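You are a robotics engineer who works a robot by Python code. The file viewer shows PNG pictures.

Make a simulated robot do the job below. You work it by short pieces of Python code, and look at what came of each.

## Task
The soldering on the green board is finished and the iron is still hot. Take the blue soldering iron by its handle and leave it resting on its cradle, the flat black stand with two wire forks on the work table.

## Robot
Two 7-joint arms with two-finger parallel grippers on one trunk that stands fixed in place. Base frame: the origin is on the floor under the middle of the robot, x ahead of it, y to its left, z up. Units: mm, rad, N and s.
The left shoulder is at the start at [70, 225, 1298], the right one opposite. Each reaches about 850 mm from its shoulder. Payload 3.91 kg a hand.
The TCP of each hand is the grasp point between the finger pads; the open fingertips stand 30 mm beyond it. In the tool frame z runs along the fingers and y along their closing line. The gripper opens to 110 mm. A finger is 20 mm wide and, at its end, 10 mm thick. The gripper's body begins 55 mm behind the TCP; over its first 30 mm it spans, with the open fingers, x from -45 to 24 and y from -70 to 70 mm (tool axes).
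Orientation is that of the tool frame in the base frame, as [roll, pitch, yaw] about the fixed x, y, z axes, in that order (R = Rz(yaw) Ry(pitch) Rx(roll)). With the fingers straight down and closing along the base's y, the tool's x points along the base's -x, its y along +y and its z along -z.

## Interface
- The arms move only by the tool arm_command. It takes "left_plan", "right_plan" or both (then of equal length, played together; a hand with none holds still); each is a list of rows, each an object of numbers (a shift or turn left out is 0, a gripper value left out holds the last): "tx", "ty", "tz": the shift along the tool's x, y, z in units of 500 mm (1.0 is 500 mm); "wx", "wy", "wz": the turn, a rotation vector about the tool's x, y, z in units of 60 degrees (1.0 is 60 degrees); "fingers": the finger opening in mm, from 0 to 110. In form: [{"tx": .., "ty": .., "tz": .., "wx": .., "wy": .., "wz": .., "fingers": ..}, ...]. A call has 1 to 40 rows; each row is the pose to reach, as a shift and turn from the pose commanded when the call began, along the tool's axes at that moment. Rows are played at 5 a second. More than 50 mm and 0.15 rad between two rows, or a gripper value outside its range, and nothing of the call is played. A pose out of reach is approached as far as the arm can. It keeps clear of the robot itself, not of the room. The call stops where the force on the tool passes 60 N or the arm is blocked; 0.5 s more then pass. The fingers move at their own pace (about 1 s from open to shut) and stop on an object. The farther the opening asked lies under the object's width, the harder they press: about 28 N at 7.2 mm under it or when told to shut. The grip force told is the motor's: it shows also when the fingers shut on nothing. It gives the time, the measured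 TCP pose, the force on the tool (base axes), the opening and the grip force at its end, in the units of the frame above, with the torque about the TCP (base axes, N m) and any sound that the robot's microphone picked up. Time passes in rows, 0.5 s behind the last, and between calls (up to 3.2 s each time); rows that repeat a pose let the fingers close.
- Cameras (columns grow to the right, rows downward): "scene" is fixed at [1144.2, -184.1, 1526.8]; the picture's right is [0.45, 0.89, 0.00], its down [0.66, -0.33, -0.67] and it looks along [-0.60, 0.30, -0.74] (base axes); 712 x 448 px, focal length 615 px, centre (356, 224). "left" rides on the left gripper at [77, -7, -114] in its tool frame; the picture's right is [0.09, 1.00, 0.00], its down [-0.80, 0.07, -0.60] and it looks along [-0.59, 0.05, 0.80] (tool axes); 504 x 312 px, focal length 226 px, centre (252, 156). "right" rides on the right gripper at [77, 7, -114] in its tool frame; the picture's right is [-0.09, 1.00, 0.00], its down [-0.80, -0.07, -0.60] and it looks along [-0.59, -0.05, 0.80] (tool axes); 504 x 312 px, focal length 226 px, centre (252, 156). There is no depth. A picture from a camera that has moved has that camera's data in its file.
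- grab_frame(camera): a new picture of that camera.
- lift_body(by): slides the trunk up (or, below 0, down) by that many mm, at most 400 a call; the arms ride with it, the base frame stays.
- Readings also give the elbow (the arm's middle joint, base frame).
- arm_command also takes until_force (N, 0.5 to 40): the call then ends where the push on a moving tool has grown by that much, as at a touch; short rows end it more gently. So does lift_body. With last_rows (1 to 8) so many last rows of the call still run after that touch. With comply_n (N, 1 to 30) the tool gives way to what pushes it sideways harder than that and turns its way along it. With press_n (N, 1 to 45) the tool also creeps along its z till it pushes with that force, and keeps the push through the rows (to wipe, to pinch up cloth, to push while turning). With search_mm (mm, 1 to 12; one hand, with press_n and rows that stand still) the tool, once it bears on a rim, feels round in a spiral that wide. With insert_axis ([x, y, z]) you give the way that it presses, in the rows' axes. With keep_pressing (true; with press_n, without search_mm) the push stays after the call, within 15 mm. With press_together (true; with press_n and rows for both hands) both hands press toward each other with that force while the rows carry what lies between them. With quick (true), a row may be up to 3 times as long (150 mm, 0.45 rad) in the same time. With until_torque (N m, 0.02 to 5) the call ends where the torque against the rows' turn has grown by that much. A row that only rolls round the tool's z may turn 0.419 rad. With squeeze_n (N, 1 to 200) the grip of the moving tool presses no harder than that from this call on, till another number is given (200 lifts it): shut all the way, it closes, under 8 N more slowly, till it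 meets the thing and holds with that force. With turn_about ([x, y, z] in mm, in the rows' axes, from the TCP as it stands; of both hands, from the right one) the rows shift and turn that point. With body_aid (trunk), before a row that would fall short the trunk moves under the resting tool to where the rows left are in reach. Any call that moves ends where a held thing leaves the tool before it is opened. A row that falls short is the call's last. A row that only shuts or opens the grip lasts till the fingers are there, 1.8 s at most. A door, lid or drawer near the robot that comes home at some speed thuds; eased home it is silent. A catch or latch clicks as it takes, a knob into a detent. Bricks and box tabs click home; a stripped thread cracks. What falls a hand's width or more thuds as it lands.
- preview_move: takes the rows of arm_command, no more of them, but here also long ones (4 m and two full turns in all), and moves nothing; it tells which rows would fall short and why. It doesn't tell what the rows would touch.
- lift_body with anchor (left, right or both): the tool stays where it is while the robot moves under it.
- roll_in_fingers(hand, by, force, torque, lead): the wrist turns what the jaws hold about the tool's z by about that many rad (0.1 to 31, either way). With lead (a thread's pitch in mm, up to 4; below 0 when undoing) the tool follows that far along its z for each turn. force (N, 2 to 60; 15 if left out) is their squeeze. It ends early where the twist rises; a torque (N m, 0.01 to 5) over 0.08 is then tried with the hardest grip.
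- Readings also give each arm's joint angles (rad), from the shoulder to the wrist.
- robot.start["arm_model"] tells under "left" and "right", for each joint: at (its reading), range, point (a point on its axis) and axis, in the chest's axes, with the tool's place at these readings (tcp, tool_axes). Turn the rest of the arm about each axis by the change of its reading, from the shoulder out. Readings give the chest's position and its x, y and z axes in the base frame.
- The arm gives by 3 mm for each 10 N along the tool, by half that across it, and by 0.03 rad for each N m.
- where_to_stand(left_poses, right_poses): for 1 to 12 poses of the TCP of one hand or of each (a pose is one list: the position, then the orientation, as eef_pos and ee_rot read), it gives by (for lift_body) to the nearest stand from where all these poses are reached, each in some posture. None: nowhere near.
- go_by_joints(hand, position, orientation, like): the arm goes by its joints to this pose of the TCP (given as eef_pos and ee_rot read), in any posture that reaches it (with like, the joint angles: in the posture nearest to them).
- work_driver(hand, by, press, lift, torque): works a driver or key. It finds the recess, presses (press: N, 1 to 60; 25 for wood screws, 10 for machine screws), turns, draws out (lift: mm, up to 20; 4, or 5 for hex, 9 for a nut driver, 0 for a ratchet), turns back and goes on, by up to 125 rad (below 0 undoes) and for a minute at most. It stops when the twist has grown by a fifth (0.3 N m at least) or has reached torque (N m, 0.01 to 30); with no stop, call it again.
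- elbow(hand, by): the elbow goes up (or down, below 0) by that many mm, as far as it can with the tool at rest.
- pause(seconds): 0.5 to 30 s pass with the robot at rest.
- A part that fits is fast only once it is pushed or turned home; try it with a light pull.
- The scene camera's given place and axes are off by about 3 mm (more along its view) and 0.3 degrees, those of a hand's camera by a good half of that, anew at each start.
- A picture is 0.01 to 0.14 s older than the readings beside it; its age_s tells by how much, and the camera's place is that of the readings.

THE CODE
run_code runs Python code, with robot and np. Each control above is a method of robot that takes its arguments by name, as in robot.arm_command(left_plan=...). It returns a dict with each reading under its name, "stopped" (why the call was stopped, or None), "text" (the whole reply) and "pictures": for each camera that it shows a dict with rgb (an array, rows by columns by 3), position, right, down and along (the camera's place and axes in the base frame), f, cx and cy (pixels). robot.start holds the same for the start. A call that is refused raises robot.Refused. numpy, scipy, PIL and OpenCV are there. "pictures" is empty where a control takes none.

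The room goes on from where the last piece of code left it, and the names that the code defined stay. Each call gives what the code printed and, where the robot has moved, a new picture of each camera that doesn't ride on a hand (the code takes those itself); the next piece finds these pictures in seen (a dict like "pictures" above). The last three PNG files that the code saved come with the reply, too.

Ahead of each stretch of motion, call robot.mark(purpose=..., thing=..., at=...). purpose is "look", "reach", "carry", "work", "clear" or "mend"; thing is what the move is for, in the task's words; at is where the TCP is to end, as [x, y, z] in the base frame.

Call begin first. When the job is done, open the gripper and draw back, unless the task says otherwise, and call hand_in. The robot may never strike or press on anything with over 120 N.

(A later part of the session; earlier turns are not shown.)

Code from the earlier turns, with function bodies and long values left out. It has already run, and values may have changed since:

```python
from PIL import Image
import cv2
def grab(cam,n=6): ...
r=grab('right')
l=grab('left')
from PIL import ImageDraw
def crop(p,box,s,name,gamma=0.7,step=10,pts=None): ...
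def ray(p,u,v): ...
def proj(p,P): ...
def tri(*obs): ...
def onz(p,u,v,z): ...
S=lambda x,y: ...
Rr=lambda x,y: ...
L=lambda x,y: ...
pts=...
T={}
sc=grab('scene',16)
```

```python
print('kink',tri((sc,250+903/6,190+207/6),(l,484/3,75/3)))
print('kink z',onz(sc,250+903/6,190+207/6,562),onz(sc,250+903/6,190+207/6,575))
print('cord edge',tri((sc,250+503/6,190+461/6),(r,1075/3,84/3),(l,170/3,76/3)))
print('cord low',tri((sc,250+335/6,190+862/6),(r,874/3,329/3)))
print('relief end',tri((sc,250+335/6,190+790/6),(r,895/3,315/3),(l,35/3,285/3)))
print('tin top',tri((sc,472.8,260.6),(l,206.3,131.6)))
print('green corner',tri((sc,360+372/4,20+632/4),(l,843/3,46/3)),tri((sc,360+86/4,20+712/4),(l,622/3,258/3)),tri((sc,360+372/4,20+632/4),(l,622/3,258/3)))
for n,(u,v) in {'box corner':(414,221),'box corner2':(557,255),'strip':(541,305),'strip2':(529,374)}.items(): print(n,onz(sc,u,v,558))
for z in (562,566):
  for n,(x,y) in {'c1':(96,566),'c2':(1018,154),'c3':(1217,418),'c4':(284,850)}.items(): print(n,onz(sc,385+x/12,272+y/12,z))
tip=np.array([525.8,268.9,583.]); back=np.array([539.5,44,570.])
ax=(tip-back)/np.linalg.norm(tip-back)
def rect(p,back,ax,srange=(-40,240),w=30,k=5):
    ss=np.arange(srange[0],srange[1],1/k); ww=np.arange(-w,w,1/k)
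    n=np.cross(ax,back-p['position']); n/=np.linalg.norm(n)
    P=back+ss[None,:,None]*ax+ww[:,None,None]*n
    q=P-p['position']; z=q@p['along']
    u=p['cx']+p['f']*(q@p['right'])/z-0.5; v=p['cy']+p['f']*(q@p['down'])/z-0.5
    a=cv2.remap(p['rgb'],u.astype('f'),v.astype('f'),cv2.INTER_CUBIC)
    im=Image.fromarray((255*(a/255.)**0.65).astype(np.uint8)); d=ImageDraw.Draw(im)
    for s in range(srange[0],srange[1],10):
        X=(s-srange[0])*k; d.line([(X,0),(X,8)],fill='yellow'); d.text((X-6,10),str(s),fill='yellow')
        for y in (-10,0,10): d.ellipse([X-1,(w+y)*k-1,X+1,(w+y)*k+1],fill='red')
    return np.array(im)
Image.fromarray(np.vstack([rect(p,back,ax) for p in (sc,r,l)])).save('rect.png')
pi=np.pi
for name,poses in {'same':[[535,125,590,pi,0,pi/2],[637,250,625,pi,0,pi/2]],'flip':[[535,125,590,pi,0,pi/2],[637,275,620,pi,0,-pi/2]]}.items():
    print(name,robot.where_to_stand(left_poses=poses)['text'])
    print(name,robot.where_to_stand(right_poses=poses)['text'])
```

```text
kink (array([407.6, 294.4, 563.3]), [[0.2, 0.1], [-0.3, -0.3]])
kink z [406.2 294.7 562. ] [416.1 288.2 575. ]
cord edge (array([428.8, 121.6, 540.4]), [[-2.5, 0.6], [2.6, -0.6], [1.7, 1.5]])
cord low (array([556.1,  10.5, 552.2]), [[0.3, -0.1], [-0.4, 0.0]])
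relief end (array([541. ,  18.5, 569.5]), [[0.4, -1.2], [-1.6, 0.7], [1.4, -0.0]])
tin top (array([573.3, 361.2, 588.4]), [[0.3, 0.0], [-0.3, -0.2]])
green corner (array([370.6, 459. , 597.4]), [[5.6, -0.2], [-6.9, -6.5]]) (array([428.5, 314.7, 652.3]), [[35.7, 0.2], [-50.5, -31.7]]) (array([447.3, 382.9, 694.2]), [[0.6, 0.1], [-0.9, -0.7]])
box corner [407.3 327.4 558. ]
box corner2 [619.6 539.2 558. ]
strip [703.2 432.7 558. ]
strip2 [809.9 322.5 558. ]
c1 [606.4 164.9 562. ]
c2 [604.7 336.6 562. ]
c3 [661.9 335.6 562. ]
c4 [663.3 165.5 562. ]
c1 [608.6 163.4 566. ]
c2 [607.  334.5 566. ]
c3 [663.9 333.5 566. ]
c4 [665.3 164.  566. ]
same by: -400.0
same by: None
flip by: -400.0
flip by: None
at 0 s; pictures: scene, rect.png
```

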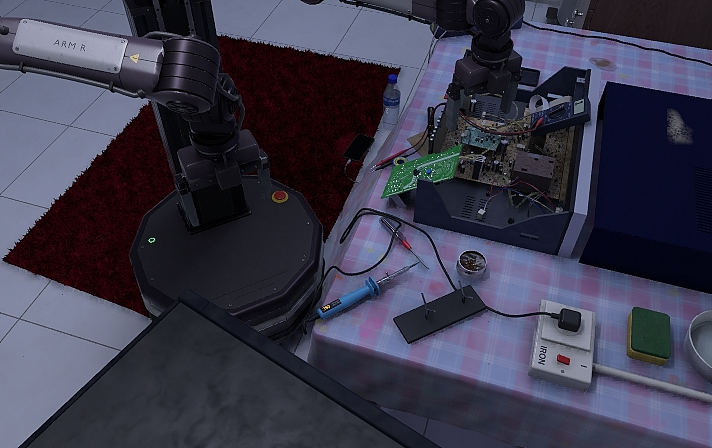

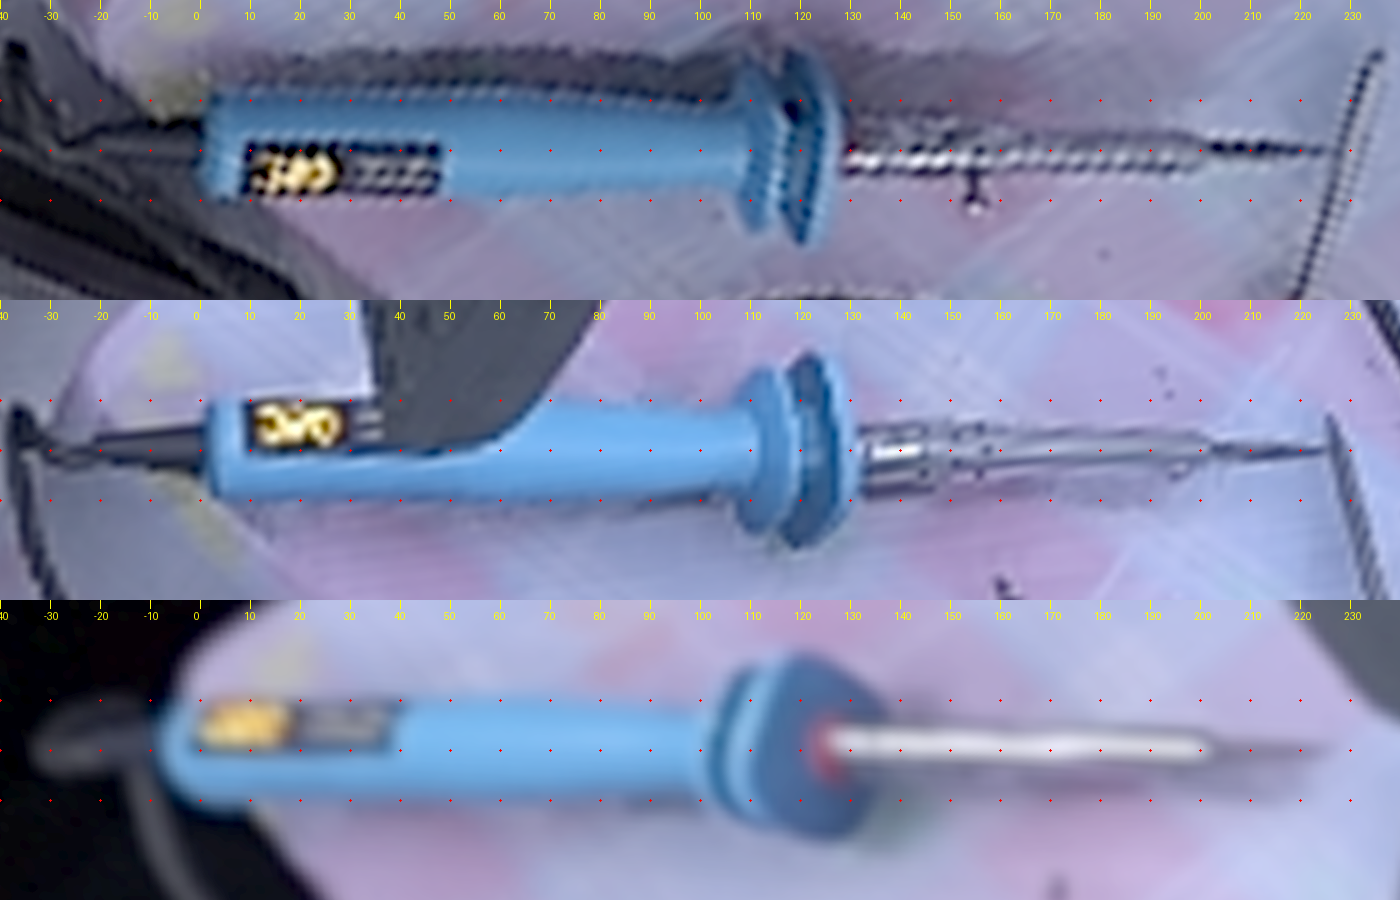

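```python
from scipy.spatial.transform import Rotation as Rot
from scipy.optimize import least_squares
AM=robot.start['arm_model']
C0=np.array(robot.start['chest position']); CA=np.array(robot.start['chest axes']).T
def fk(h,q,C=C0,CAx=CA):
    m=AM[h]; R=np.eye(3); t=np.zeros(3); P=[]
    for i in range(7):
        p=np.array(m['point'][i]); a=np.array(m['axis'][i]); a=a/np.linalg.norm(a)
        P.append(R@p+t)
        Ri=Rot.from_rotvec(a*(q[i]-m['at'][i])).as_matrix()
        t=t+R@(p-Ri@p); R=R@Ri
    return C+CAx@(R@np.array(m['tcp'])+t), CAx@R@np.array(m['tool_axes']).T, [C+CAx@p for p in P]
def Ry(yaw): return Rot.from_euler('xyz',[np.pi,0,np.radians(yaw)]).as_matrix()
def ik(h,pos,R,q0,dz):
    lo,hi=np.array(AM[h]['range']).T
    def f(q):
        p,Rq,_=fk(h,q,C0+[0,0,dz]); return np.r_[p-pos,300*Rot.from_matrix(Rq@R.T).as_rotvec(),1.0*(q-q0)]
    s=least_squares(f,np.clip(q0,lo+.06,hi-.06),bounds=(lo+.05,hi-.05)); return s.x,np.linalg.norm(s.fun[:6])
print(fk('left',AM['left']['at'])[0])
for dz in (-200,-250,-300,-350,-400):
    q=np.array(AM['left']['at']);print(dz)
    for pos,yaw in (([429,436,840],180),([500,250,780],230),([535,130,590],273),([560,170,720],230),([610,230,730],160),([637,275,700],90),([637,275,620],90)):
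        q,e=ik('left',np.array(pos),Ry(yaw),q,dz); print('  ',pos,q.round(2),round(e,1),fk('left',q,C0+[0,0,dz])[2][3].round())
    q,e=ik('right',np.array([441,-52,838]),Ry(180),np.array(AM['right']['at']),dz);print('   R',q.round(2),round(e,1),fk('right',q,C0+[0,0,dz])[2][3].round())
g=robot.grab_frame(camera='left');print(g.keys(),g['text'])
```

```text
[418.68834 427.49778 847.45937]
-200
   [429, 436, 840] [ 0.18  0.1   0.52  1.92  0.   -1.96 -0.53] 69.5 [139. 267. 809.]
   [500, 250, 780] [ 0.24  0.01  0.05  1.78  0.   -1.96  0.82] 27.5 [161. 231. 812.]
   [535, 130, 590] [ 0.34 -0.11 -0.22  1.15  0.42 -1.5   1.45] 0.0 [187. 188. 824.]
   [560, 170, 720] [ 0.42 -0.04 -0.13  1.42  0.08 -1.84  0.93] 0.0 [210. 212. 833.]
   [610, 230, 730] [ 0.63 -0.02  0.15  1.15 -0.49 -1.8   0.02] 0.0 [261. 222. 866.]
   [637, 275, 700] [ 0.83  0.15  0.12  0.72 -0.93 -1.56 -0.83] 0.0 [302. 272. 913.]
   [637, 275, 620] [ 0.86  0.17 -0.09  0.47 -0.64 -1.27 -1.03] 0.0 [306. 276. 920.]
   R [ 1.74  0.39 -1.76  1.77 -1.42  0.13  2.94] 0.0 [ 350. -321. 1143.]
-250
   [429, 436, 840] [ 0.2   0.12  0.52  1.98  0.   -1.96 -0.53] 101.5 [145. 270. 761.]
   [500, 250, 780] [ 0.26  0.01  0.05  1.84  0.   -1.96  0.82] 60.1 [166. 231. 764.]
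   [535, 130, 590] [ 0.34 -0.07 -0.28  1.3   0.41 -1.65  1.5 ] 0.0 [187. 201. 773.]
   [560, 170, 720] [ 0.47 -0.05 -0.1   1.49  0.   -1.96  0.99] 2.3 [222. 209. 790.]
   [610, 230, 730] [ 0.67 -0.07  0.2   1.23 -0.52 -1.93  0.03] 0.0 [271. 210. 826.]
   [637, 275, 700] [ 0.85  0.08  0.28  0.83 -1.02 -1.76 -0.81] 0.0 [307. 255. 867.]
   [637, 275, 620] [ 0.82  0.16  0.04  0.66 -0.81 -1.46 -0.91] 0.0 [299. 276. 861.]
   R [ 1.9   0.39 -1.79  1.79 -1.42  0.28  2.95] 2.4 [ 340. -320. 1136.]
-300
   [429, 436, 840] [ 0.24  0.14  0.51  2.02  0.   -1.96 -0.53] 133.0 [155. 276. 715.]
   [500, 250, 780] [ 0.29  0.02  0.05  1.9   0.   -1.96  0.82] 92.0 [173. 232. 716.]
   [535, 130, 590] [ 0.36 -0.03 -0.31  1.43  0.38 -1.79  1.55] 0.0 [193. 211. 724.]
   [560, 170, 720] [ 0.5  -0.05 -0.1   1.53  0.   -1.96  0.99] 34.3 [230. 208. 745.]
   [610, 230, 730] [ 0.7   0.    0.01  1.29 -0.   -1.96 -0.36] 17.7 [277. 227. 781.]
   [637, 275, 700] [ 0.8   0.01  0.25  1.07 -0.55 -1.91 -1.24] 0.0 [298. 235. 804.]
   [637, 275, 620] [ 0.74  0.07  0.17  0.93 -0.52 -1.69 -1.23] 0.0 [286. 251. 791.]
   R [ 2.06  0.38 -1.82  1.79 -1.42  0.43  2.95] 1.9 [ 324. -317. 1128.]
-350
   [429, 436, 840] [ 0.29  0.17  0.5   2.03  0.   -1.96 -0.53] 163.8 [170. 285. 671.]
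   [500, 250, 780] [ 0.33  0.02  0.05  1.93  0.   -1.96  0.82] 123.2 [185. 232. 671.]
   [535, 130, 590] [ 0.4  -0.01 -0.32  1.52  0.34 -1.93  1.6 ] 0.0 [204. 218. 679.]
   [560, 170, 720] [ 0.55 -0.06 -0.1   1.55  0.   -1.96  0.99] 65.2 [242. 206. 703.]
   [610, 230, 730] [ 0.77  0.01  0.01  1.27 -0.   -1.96 -0.36] 46.6 [293. 228. 747.]
   [637, 275, 700] [ 0.83  0.06  0.06  1.14 -0.   -1.96 -1.66] 10.9 [304. 246. 761.]
   [637, 275, 620] [ 0.73  0.06  0.06  1.09 -0.   -1.82 -1.66] 0.0 [285. 245. 739.]
   R [ 2.21  0.36 -1.85  1.76 -1.42  0.58  2.93] 0.0 [ 303. -311. 1117.]
-400
   [429, 436, 840] [ 0.37  0.21  0.49  2.02  0.   -1.96 -0.53] 193.6 [191. 297. 633.]
   [500, 250, 780] [ 0.39  0.02  0.05  1.95  0.   -1.96  0.82] 153.7 [202. 233. 629.]
   [535, 130, 590] [ 0.41 -0.08 -0.19  1.59  0.   -1.96  1.83] 22.0 [205. 198. 631.]
   [560, 170, 720] [ 0.61 -0.07 -0.09  1.55  0.   -1.96  0.99] 94.8 [258. 204. 665.]
   [610, 230, 730] [ 0.88  0.01  0.    1.2   0.   -1.96 -0.36] 73.1 [314. 228. 723.]
   [637, 275, 700] [ 0.94  0.07  0.05  1.07 -0.   -1.96 -1.66] 36.9 [322. 248. 737.]
   [637, 275, 620] [ 0.78  0.06  0.06  1.15  0.   -1.93 -1.66] 0.0 [295. 245. 700.]
   R [ 2.37  0.32 -1.91  1.7  -1.42  0.74  2.88] 0.0 [ 277. -300. 1102.]
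dict_keys(['stopped', 'text', 'taken', 'pictures']) taken
at 0 s; pictures: none, as the robot has not moved
```

```python
from scipy.spatial.transform import Slerp
from scipy.interpolate import CubicSpline
last=robot.start
def pose(res=None):
    res=res or last
    return np.array(res['left_eef_pos'],float),Rot.from_euler('xyz',res['left_ee_rot']).as_matrix()
def rows(poses,fingers=None,base=None):
    p0,R0=base or pose(); out=[]
    for i,(p,R) in enumerate(poses):
        t=R0.T@(np.array(p)-p0)/500; w=Rot.from_matrix(R0.T@R).as_rotvec()/np.radians(60)
        d=dict(zip(('tx','ty','tz','wx','wy','wz'),map(float,np.r_[t,w])))
        if fingers is not None: d['fingers']=float(fingers[i] if np.ndim(fingers) else fingers)
        out.append(d)
    return out
def prof(n,a=0.25):
    t=np.linspace(0,1,1001); v=np.minimum(1,np.minimum(t,1-t)/a); s=np.cumsum(v); s/=s[-1]
    return np.interp(np.arange(1,n+1)/n,t,s)
def line(p1,R1,n,base=None):
    p0,R0=base or pose(); sl=Slerp([0,1],Rot.from_matrix([R0,R1]))
    return [(p0+(np.array(p1)-p0)*s,sl(min(s,1)).as_matrix()) for s in prof(n)]
def Raxis(a):  # tool x points to the iron's back end
    x=-np.array(a,float); x/=np.linalg.norm(x); y=np.cross([0,0,-1],x); y/=np.linalg.norm(y); return np.c_[x,y,np.cross(x,y)]
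Rg=Raxis(ax); print(Rot.from_matrix(Rg).as_euler('xyz'))
plan1=rows(line([532,165,890],Rg,16),50)
print(robot.preview_move(left_plan=plan1)['text'])
```

```text
[ 3.14159265  0.05763262 -1.50995554]
left hand would fall short: row 4, 5, 6, 7, 8, 9, 10, 11, 12, 13, 14, 15, 16 (row 4: the arm would meet the robot's body; short by 10.0 mm and 0.052 rad; another posture of the arm reaches the last pose; with body_aid the robot looks for a place from which the rows are in reach)
at 0 s; pictures: scene
```

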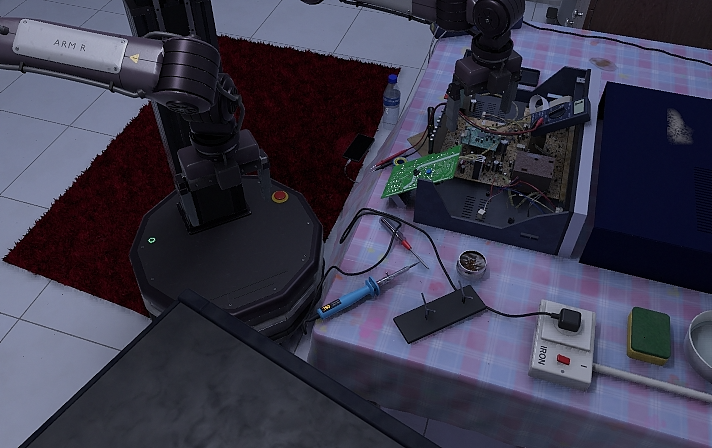

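```python
p0,R0=pose()
def pv(name,poses):
    try: print(name,':',robot.preview_move(left_plan=rows(poses,50))['text'])
    except robot.Refused as e: print(name,'REF',e)
pv('shift only',line([532,165,890],R0,16))
pv('turn only',line(p0,Rg,16))
pv('turn other',line(p0,Ry(93),16))
pv('low',line([532,165,840],Rg,16))
pv('lower',line([532,165,800],Rg,16))
a=line([530,436,880],Ry(200),6); pv('out first',a+line([532,165,890],Rg,14,a[-1]))
a=line([540,380,860],Ry(200),6); pv('out first2',a+line([532,165,890],Rg,14,a[-1]))
pv('y only',line([429,300,840],R0,8))
pv('x only',line([540,436,840],R0,8))
pv('z only',line([429,436,900],R0,8))
```

```text
shift only : left hand would fall short: row 7, 8, 9, 10, 11, 12, 13, 14, 15, 16 (row 7: the arm would meet the robot's body; short by 13.0 mm and 0.0 rad; another posture of the arm reaches the last pose; with body_aid the robot looks for a place from which the rows are in reach)
turn only : left hand would fall short: row 6, 7, 8, 9, 10, 11, 12, 13, 14, 15, 16 (row 6: the arm would meet the robot's body; short by 0.0 mm and 0.122 rad; another posture of the arm reaches the last pose; with body_aid the robot looks for a place from which the rows are in reach)
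turn other : every row is in reach
low : left hand would fall short: row 5, 6, 7, 8, 9, 10, 11, 12, 13, 14, 15, 16 (row 5: the arm would meet the robot's body; short by 23.0 mm and 0.14 rad; another posture of the arm reaches the last pose; with body_aid the robot looks for a place from which the rows are in reach)
lower : left hand would fall short: row 5, 6, 7, 8, 9, 10, 11, 12, 13, 14, 15, 16 (row 5: the arm would meet the robot's body; short by 10.0 mm and 0.052 rad; another posture of the arm reaches the last pose; with body_aid the robot looks for a place from which the rows are in reach)
out first : left hand would fall short: row 8, 9, 10, 11, 12, 13, 14, 15, 16, 17, 18, 19, 20 (row 8: the arm would meet the robot's body; short by 12.0 mm and 0.052 rad; another posture of the arm reaches the last pose; with body_aid the robot looks for a place from which the rows are in reach)
out first2 : left hand would fall short: row 8, 9, 10, 11, 12, 13, 14, 15, 16, 17, 18, 19, 20 (row 8: the arm would meet the robot's body; short by 10.0 mm and 0.052 rad; another posture of the arm reaches the last pose; with body_aid the robot looks for a place from which the rows are in reach)
y only : every row is in reach
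x only : every row is in reach
z only : every row is in reach
at 0 s; pictures: scene
```

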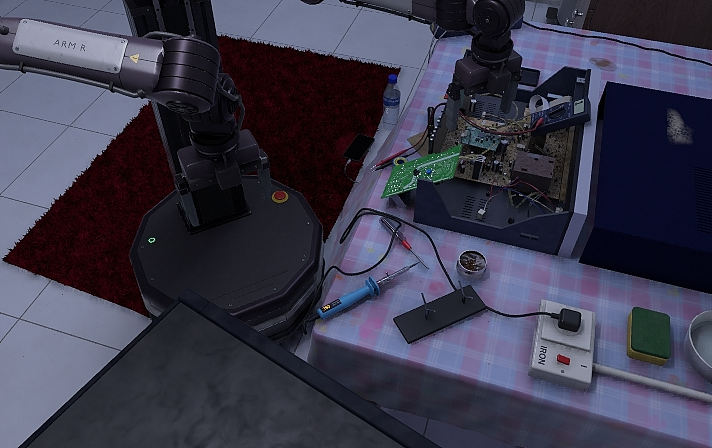

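```python
def lean(R,deg,pos):
    d=np.array([pos[0]-70,pos[1]-225,0.]); d/=np.linalg.norm(d)
    return Rot.from_rotvec(np.cross([0,0,-1],d)*np.radians(deg)).as_matrix()@R
for deg in (5,10,15,20,25):
    ps=[(p0,lean(Ry(y),deg,p0)) for y in (180,195,210,225,240,255,270,285,300)]
    q,e=ik('left',p0-[11,8,-7],ps[2][1],np.array(AM['left']['at']),0)
    pv(f'lean {deg} q6={q[5]:.2f}',ps)
for y in (240,255,270,285,300,320,340):
    pv(f'unlean at {y}',[(p0,lean(Ry(180),25,p0)),(p0,lean(Ry(y),25,p0)),(p0,Ry(y))])
```

```text
lean 5 q6=-1.64 : every row is in reach
lean 10 q6=-1.55 : every row is in reach
lean 15 q6=-1.46 : every row is in reach
lean 20 q6=-1.35 : every row is in reach
lean 25 q6=-1.24 : every row is in reach
unlean at 240 : every row is in reach
unlean at 255 : every row is in reach
unlean at 270 : every row is in reach
unlean at 285 : every row is in reach
unlean at 300 : left hand would fall short: row 2 (row 2: the arm would meet the robot's body; short by 0.0 mm and 1.204 rad; another posture of the arm reaches the last pose; with body_aid the robot looks for a place from which the rows are in reach)
unlean at 320 : every row is in reach
unlean at 340 : every row is in reach
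at 0 s; pictures: scene
```

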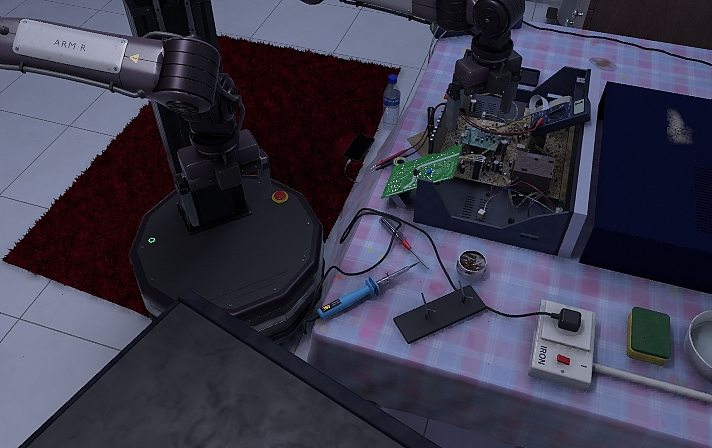

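```python
from scipy.interpolate import PchipInterpolator
from scipy.spatial.transform import RotationSpline
def path(keys,n=None,vmax=38,wmax=0.135,a=0.2):
    P=np.array([k[0] for k in keys],float); Rs=Rot.from_matrix([k[1] for k in keys])
    d=np.maximum(np.linalg.norm(np.diff(P,axis=0),axis=1)/vmax,(Rs[:-1].inv()*Rs[1:]).magnitude()/wmax)
    t=np.r_[0,np.cumsum(d)]; fp=PchipInterpolator(t,P); fr=RotationSpline(t,Rs)
    tt=np.linspace(0,t[-1],600); PP=fp(tt); RR=fr(tt)
    c=np.r_[0,np.cumsum(np.maximum(np.linalg.norm(np.diff(PP,axis=0),axis=1)/vmax,(RR[:-1].inv()*RR[1:]).magnitude()/wmax))]
    n=n or int(np.ceil(c[-1]/(1-a)))
    ts=np.interp(prof(n,a)*c[-1],c,tt)
    return [(fp(x),fr(x).as_matrix()) for x in ts]
DZ=210
pA=np.array([532,165,680+DZ])
keys=[(p0,R0)]
for s,dg in ((0.25,11),(0.6,8)):
    p=p0+(pA-p0)*s; keys.append((p,lean(Ry(180+93.5*s),dg,p)))
keys.append((pA,Rg))
reach=path(keys); print(len(reach)); pv('reach',reach)
up=np.array([0,0,DZ])
Rp=Raxis([0,-1,0.02])
def carrykeys(pg,Rg):
    return [(pg,Rg),(pg+[2,2,45],Rg),([552,160,685],lean(Ry(240),9,[552,160])),([585,215,700],lean(Ry(182),15,[585,215])),([620,255,700],lean(Ry(125),8,[620,255])),([637,274,685],Rp)]
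ck=[(np.array(p)+up,R) for p,R in carrykeys(np.array([534,129,593.]),Rg)]
cp=path(ck); print(len(cp))
pv('all',reach[2::3]+[reach[-1],ck[0]]+cp[1::2]+[cp[-1],(np.array([637,274,618])+up,Rp)])
```

```text
16
reach : every row is in reach
32
all : every row is in reach
at 0 s; pictures: scene
```

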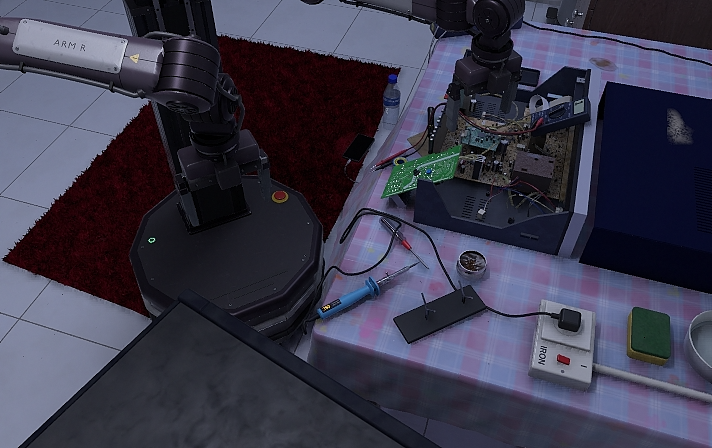

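```python
robot.mark(purpose='reach',thing='blue soldering iron handle',at=pA.tolist())
last=robot.arm_command(left_plan=rows(reach,50)); print(last['text'])
l1=grab('left'); crop(l1,(0,0,504,230),3,'l.png',step=20,pts=[back,tip,back+86*ax,T['f1 v'],T['f2 v']])
```

```text
time_s: 4.5
left_eef_pos: [528.3, 163.7, 889.8]
left_ee_rot: [-3.141, 0.055, -1.51]
left_wrist_force: [-0.8, 0.4, 0.4]
left_ft_torque: [0.03, -0.03, 0.01]
left_grip_width: 50.0
left_grip_force: 0.1
left_joint angles: [0.377, 0.124, -0.51, 1.484, 0.824, -1.874, 1.272]
left_elbow: [197.1, 253.9, 1024.2]
right_eef_pos: [439.4, -52.3, 839.4]
right_ee_rot: [-3.139, -0.002, -3.141]
right_wrist_force: [-0.4, -0.1, 1.0]
right_ft_torque: [0.02, 0.01, 0.01]
right_grip_width: 110.1
right_grip_force: 0.0
right_joint angles: [0.927, 0.382, -1.333, 1.468, -1.45, -0.59, 2.543]
right_elbow: [299.8, -318.6, 1128.3]
left joints allow a turn about the tool's z of: [1.222, -2.094]
trunk travel left (down, up): [-793.0, 147.0]
chest position: [18.4, 10.6, 1300.8]
chest axes: [[0.9999, -0.0002, -0.0144], [0.0, 1.0, -0.0083], [0.0144, 0.0083, 0.9999]]
at 4 s; pictures: scene, l.png
```

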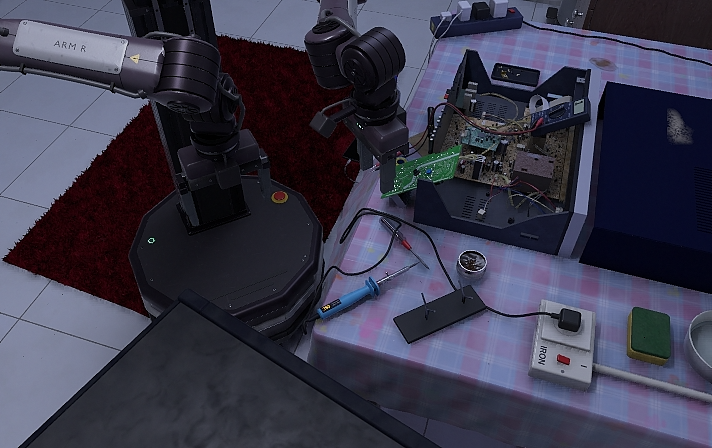

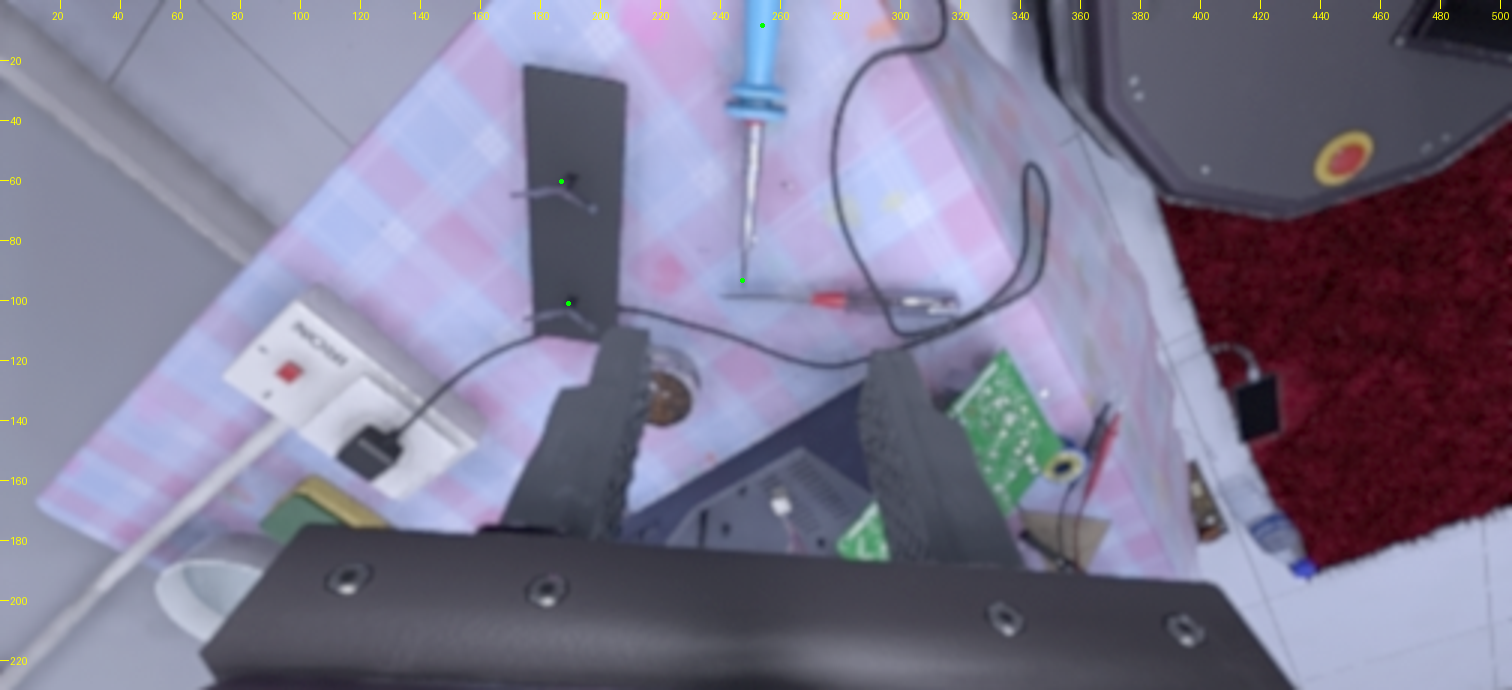

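```python
robot.mark(purpose='reach',thing='blue soldering iron handle',at=[528,164,680])
last=robot.lift_body(by=-DZ,anchor='right'); print(last['text'])
l2=grab('left'); crop(l2,(0,0,504,230),3,'l.png',step=20,pts=[back,tip,back+86*ax,back+110*ax,back+125*ax,T['f1 v'],T['f2 v'],T['speck']])
r2=grab('right'); crop(r2,(254,0,504,190),5,'r.png',step=20,pts=[back,tip,back+86*ax,T['f1 v'],T['f2 v'],T['speck'],pose()[0]])
```

```text
time_s: 8.1
left_eef_pos: [528.4, 164.0, 680.1]
left_ee_rot: [-3.141, 0.055, -1.51]
left_wrist_force: [0.0, 0.4, 0.1]
left_ft_torque: [0.01, -0.02, 0.03]
left_grip_width: 50.0
left_grip_force: 0.0
left_joint angles: [0.396, 0.129, -0.525, 1.464, 0.876, -1.881, 1.23]
left_elbow: [200.0, 251.4, 816.5]
right_eef_pos: [439.5, -51.8, 840.0]
right_ee_rot: [-3.139, -0.002, -3.141]
right_wrist_force: [-0.2, 0.7, -0.5]
right_ft_torque: [0.01, 0.0, 0.04]
right_grip_width: 110.1
right_grip_force: 0.1
right_joint angles: [1.731, 0.442, -1.691, 1.852, -1.473, 0.113, 2.978]
right_elbow: [349.4, -335.2, 1128.6]
trunk travel left (down, up): [-583.0, 357.0]
chest position: [15.9, 8.6, 1091.0]
chest axes: [[0.9999, -0.0001, -0.0145], [0.0, 1.0, -0.0082], [0.0145, 0.0082, 0.9999]]
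at 8 s; pictures: scene, l.png, r.png
```

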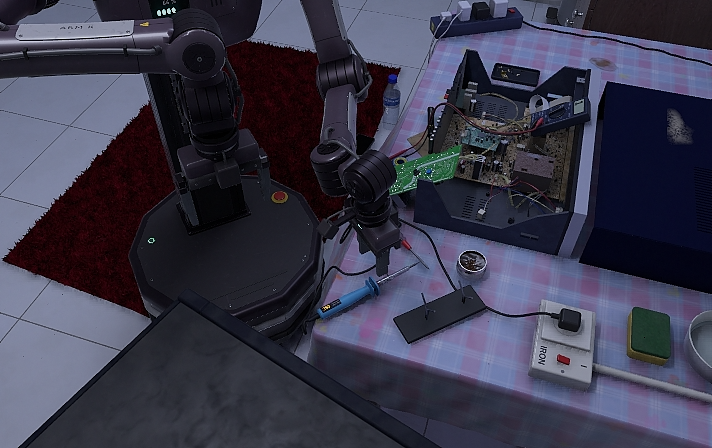

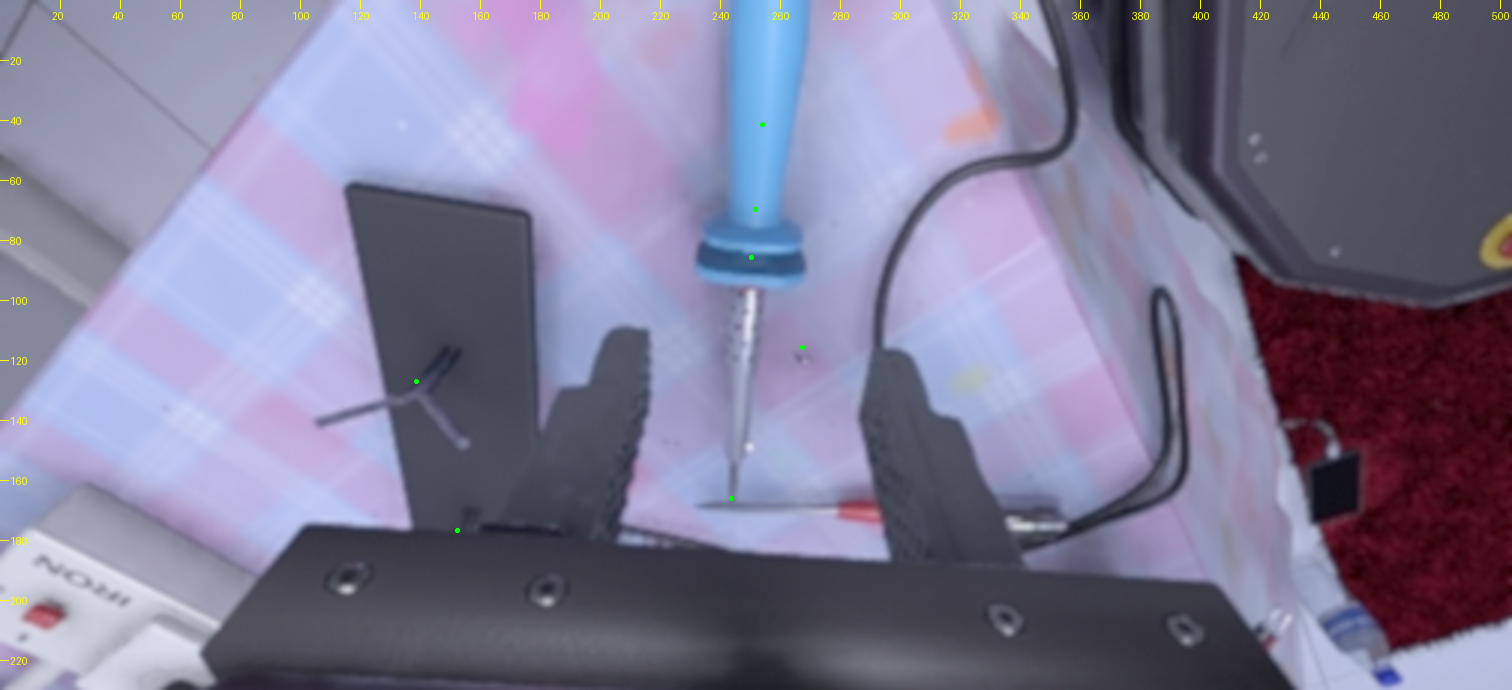

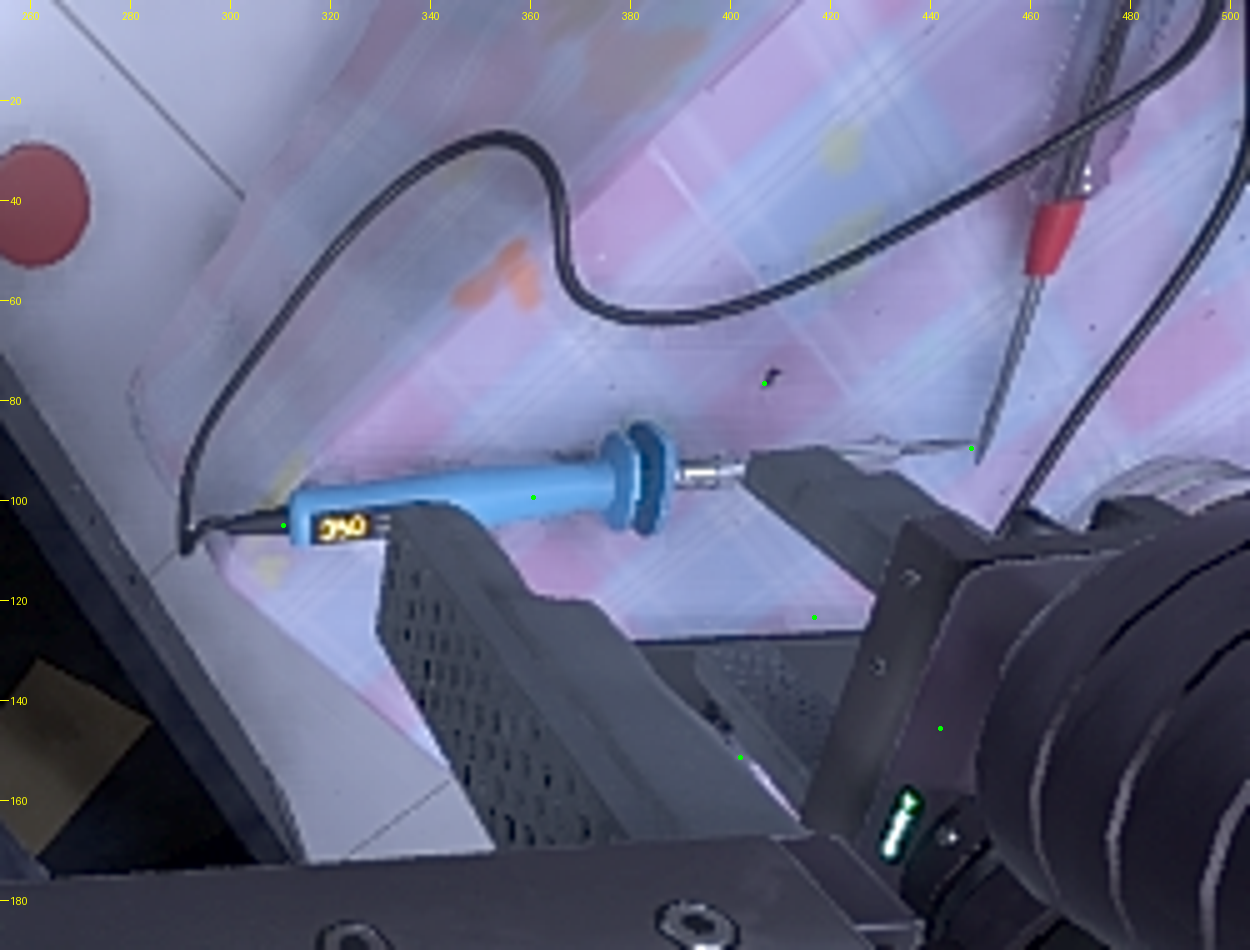

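```python
L1=lambda x,y:(l1,x/3,y/3); L2=lambda x,y:(l2,x/3,y/3)
ob={k:list(v) for k,v in pts.items() if k not in ('handle back','shaft base')}
ob['speck']+= [L1(788,185),L2(802,357)]
ob['sleeve end']+=[L2(735,460)]
ob['plate near -x']+=[L1(627,84),L2(530,212)]
ob['plate near +x']=[(sc,385+284/12,272+852/12),L1(524,65),L2(346,184)]
ob['f1 v']+=[L1(561,190),L2(417,395)]
ob['f1 -x']+=[L1(593,209),L2(464,443)]
ob['f1 +x']=[S(943,498),L1(513,195),L2(319,423)]
ob['f1 base']+=[L2(452,351)]
ob['f2 v']+=[L1(569,311)]
ob['f2 +x']+=[L1(526,319)]
ob['f2 -x']+=[L1(595,329)]
ob['driver tip']+=[L1(722,296),L2(697,506)]
ob['driver red']+=[L1(812,299),L2(838,511)]
ob['white dot']=[S(655,702),L2(402,125)]
names=list(ob)
cid=lambda p:0 if p['f']>500 else (1 if p is r else 2)
views=[l,l1,l2,r]
def pj(p,X,c,dv):
    M=np.array([p['right'],p['down'],p['along']]); q=Rot.from_rotvec(c[3:]).apply(M@(X-p['position']-dv)-c[:3])
    return np.array([p['cx']+p['f']*q[0]/q[2],p['cy']+p['f']*q[1]/q[2]])
def res(x):
    c=x[:18].reshape(3,6); dv=x[18:30].reshape(4,3); X=x[30:].reshape(-1,3); out=[]
    for k,P in zip(names,X):
        for p,u,v in ob[k]:
            j=[i for i,w in enumerate(views) if w is p]
            out+=list((pj(p,P,c[cid(p)],dv[j[0]] if j else 0)-(u,v))/0.5)
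    for i,f in enumerate((1,.6,.6)): out+=list(c[i,:3]/(np.array([2.5,2.5,4])*f))+list(c[i,3:]/(0.005*f))
    return np.r_[out,dv.ravel()/1.0]
x0=np.r_[np.zeros(30),np.ravel([tri(*ob[k])[0] for k in names])]
s=least_squares(res,x0,loss='soft_l1'); CAL=s.x[:18].reshape(3,6); print(CAL.round(4),s.x[18:30].round(1),np.sqrt(np.mean(s.fun**2)))
B=dict(zip(names,s.x[30:].reshape(-1,3)))
for k in names: print(k,B[k].round(1))
p,R=pose()
for y in (-25,25): print(pj(l2,p+R@[10,y,30],CAL[2],0),pj(l2,p+R@[7,y,30],CAL[2],0))
tip2=B['tip']; back2=back+B['display']-T['display']; ax2=(tip2-back2)/np.linalg.norm(tip2-back2); print(back2,ax2)
Image.fromarray(np.vstack([rect(p,back2,ax2) for p in (sc,r2,l1,l2)])).save('rect.png')
```

```text
[[ 3.707e-01 -8.500e-01 -3.347e-01 -1.400e-03 -1.300e-03  2.000e-03]
 [ 7.105e-01 -7.280e-02 -9.924e-01 -1.600e-03 -1.200e-03  1.000e-04]
 [ 5.721e-01 -8.889e-01 -1.442e-01 -4.000e-04 -7.000e-04 -4.000e-04]] [ 0.2  0.1  0.1  0.1 -0.1 -0.2 -0.2 -0.4 -0.1 -0.1  0.3  0.1] 0.4678529958970778
tip [524.3 270.9 584.2]
sleeve end [526.  247.2 582.3]
display [538.5  62.8 581.1]
speck [505.1 210.7 559.8]
pinkspot [575.4 281.9 557.4]
plate far -x [606.9 336.6 568.4]
plate far +x [663.5 335.9 570.1]
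plate near -x [605.2 168.6 563. ]
f2 base [637.  302.1 570.9]
f2 v [635.7 301.  590.6]
f2 -x [614.9 300.6 613.1]
f2 +x [658.1 300.1 612.4]
f1 base [635.4 222.  568.9]
f1 v [635.6 220.6 600.7]
f1 -x [613.4 220.4 622.8]
driver tip [538.  285.5 570.2]
driver red [476.  280.  568.7]
plate near +x [662.9 167.7 563.9]
f1 +x [656.7 220.1 621.8]
white dot [643.7 148.1 559.9]
[218.96131537 108.71005726] [218.96499675 112.70696859]
[290.85309337 114.39250558] [290.05702126 118.26186178]
[538.14656122  46.31090923 570.57685484] [-0.06143759  0.99627562  0.06050058]
at 8 s; pictures: rect.png
```

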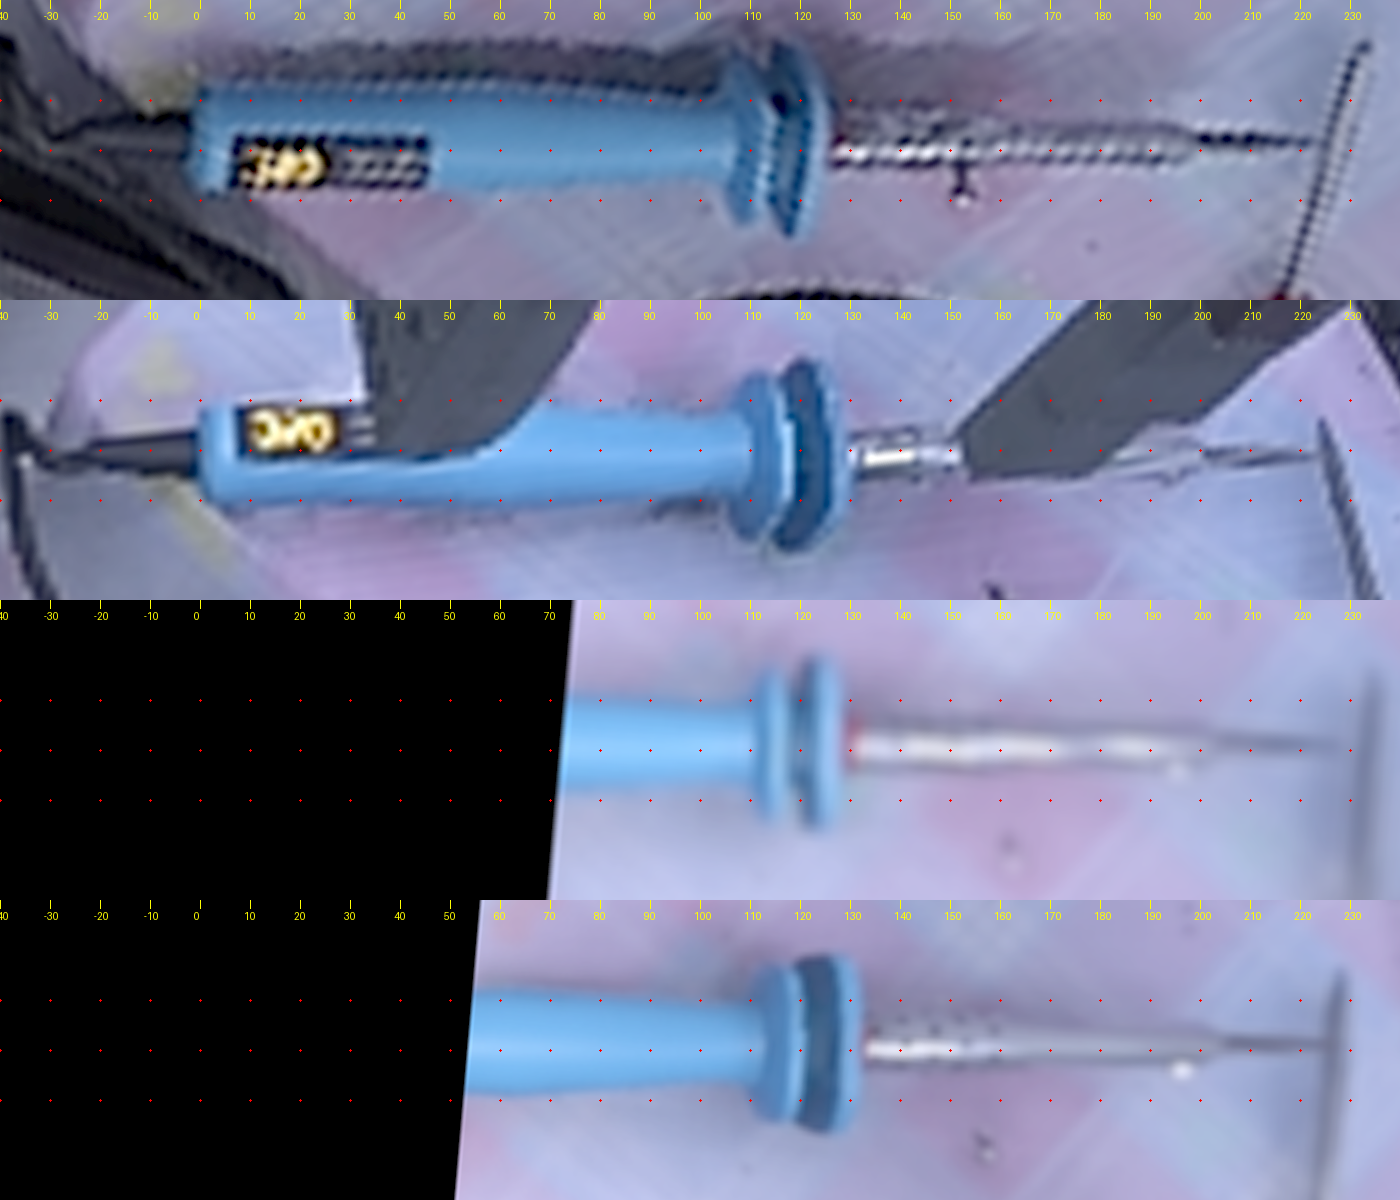

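```python
Rg=Raxis(ax2); SG=85
pg=back2+SG*ax2-17.5*Rg[:,2]; print(pg)
ap=path([pose(),(pg-38*Rg[:,2]+[0,3,0],Rg),(pg,Rg)],n=8,a=0.35)
pv('approach',ap)
robot.mark(purpose='reach',thing='blue soldering iron handle',at=pg.round().tolist())
last=robot.arm_command(left_plan=rows(ap,44)); print(last['text'])
l3=grab('left'); crop(l3,(0,0,504,230),3,'l.png',step=20,pts=[back2+s*ax2 for s in (40,60,85,110,125)])
r3=grab('right'); crop(r3,(280,50,480,170),7,'r.png',step=20)
s3=grab('scene'); crop(s3,(290,230,490,350),7,'sc.png',step=20)
```

```text
[532.9895335  129.93758381 593.18734716]
approach : every row is in reach
time_s: 10.0
left_eef_pos: [535.5, 130.7, 593.1]
left_ee_rot: [3.141, 0.058, -1.513]
left_wrist_force: [0.1, -0.2, 0.8]
left_ft_torque: [-0.03, 0.0, 0.01]
left_grip_width: 43.8
left_grip_force: 0.1
left_joint angles: [0.363, -0.096, -0.38, 1.168, 0.829, -1.548, 1.189]
left_elbow: [191.7, 189.8, 815.2]
right_eef_pos: [439.5, -51.7, 839.6]
right_ee_rot: [-3.139, -0.002, -3.141]
right_wrist_force: [0.4, 0.0, 0.5]
right_ft_torque: [0.0, -0.02, 0.01]
right_grip_width: 110.1
right_grip_force: 0.1
right_joint angles: [1.73, 0.44, -1.691, 1.85, -1.473, 0.112, 2.978]
right_elbow: [349.4, -335.2, 1128.6]
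left joints allow a turn about the tool's z of: [6.283, -0.524]
trunk travel left (down, up): [-583.0, 357.0]
chest position: [15.9, 8.2, 1091.1]
chest axes: [[0.9999, -0.0001, -0.0145], [0.0, 1.0, -0.0079], [0.0145, 0.0079, 0.9999]]
at 10 s; pictures: scene, l.png, r.png, sc.png
```

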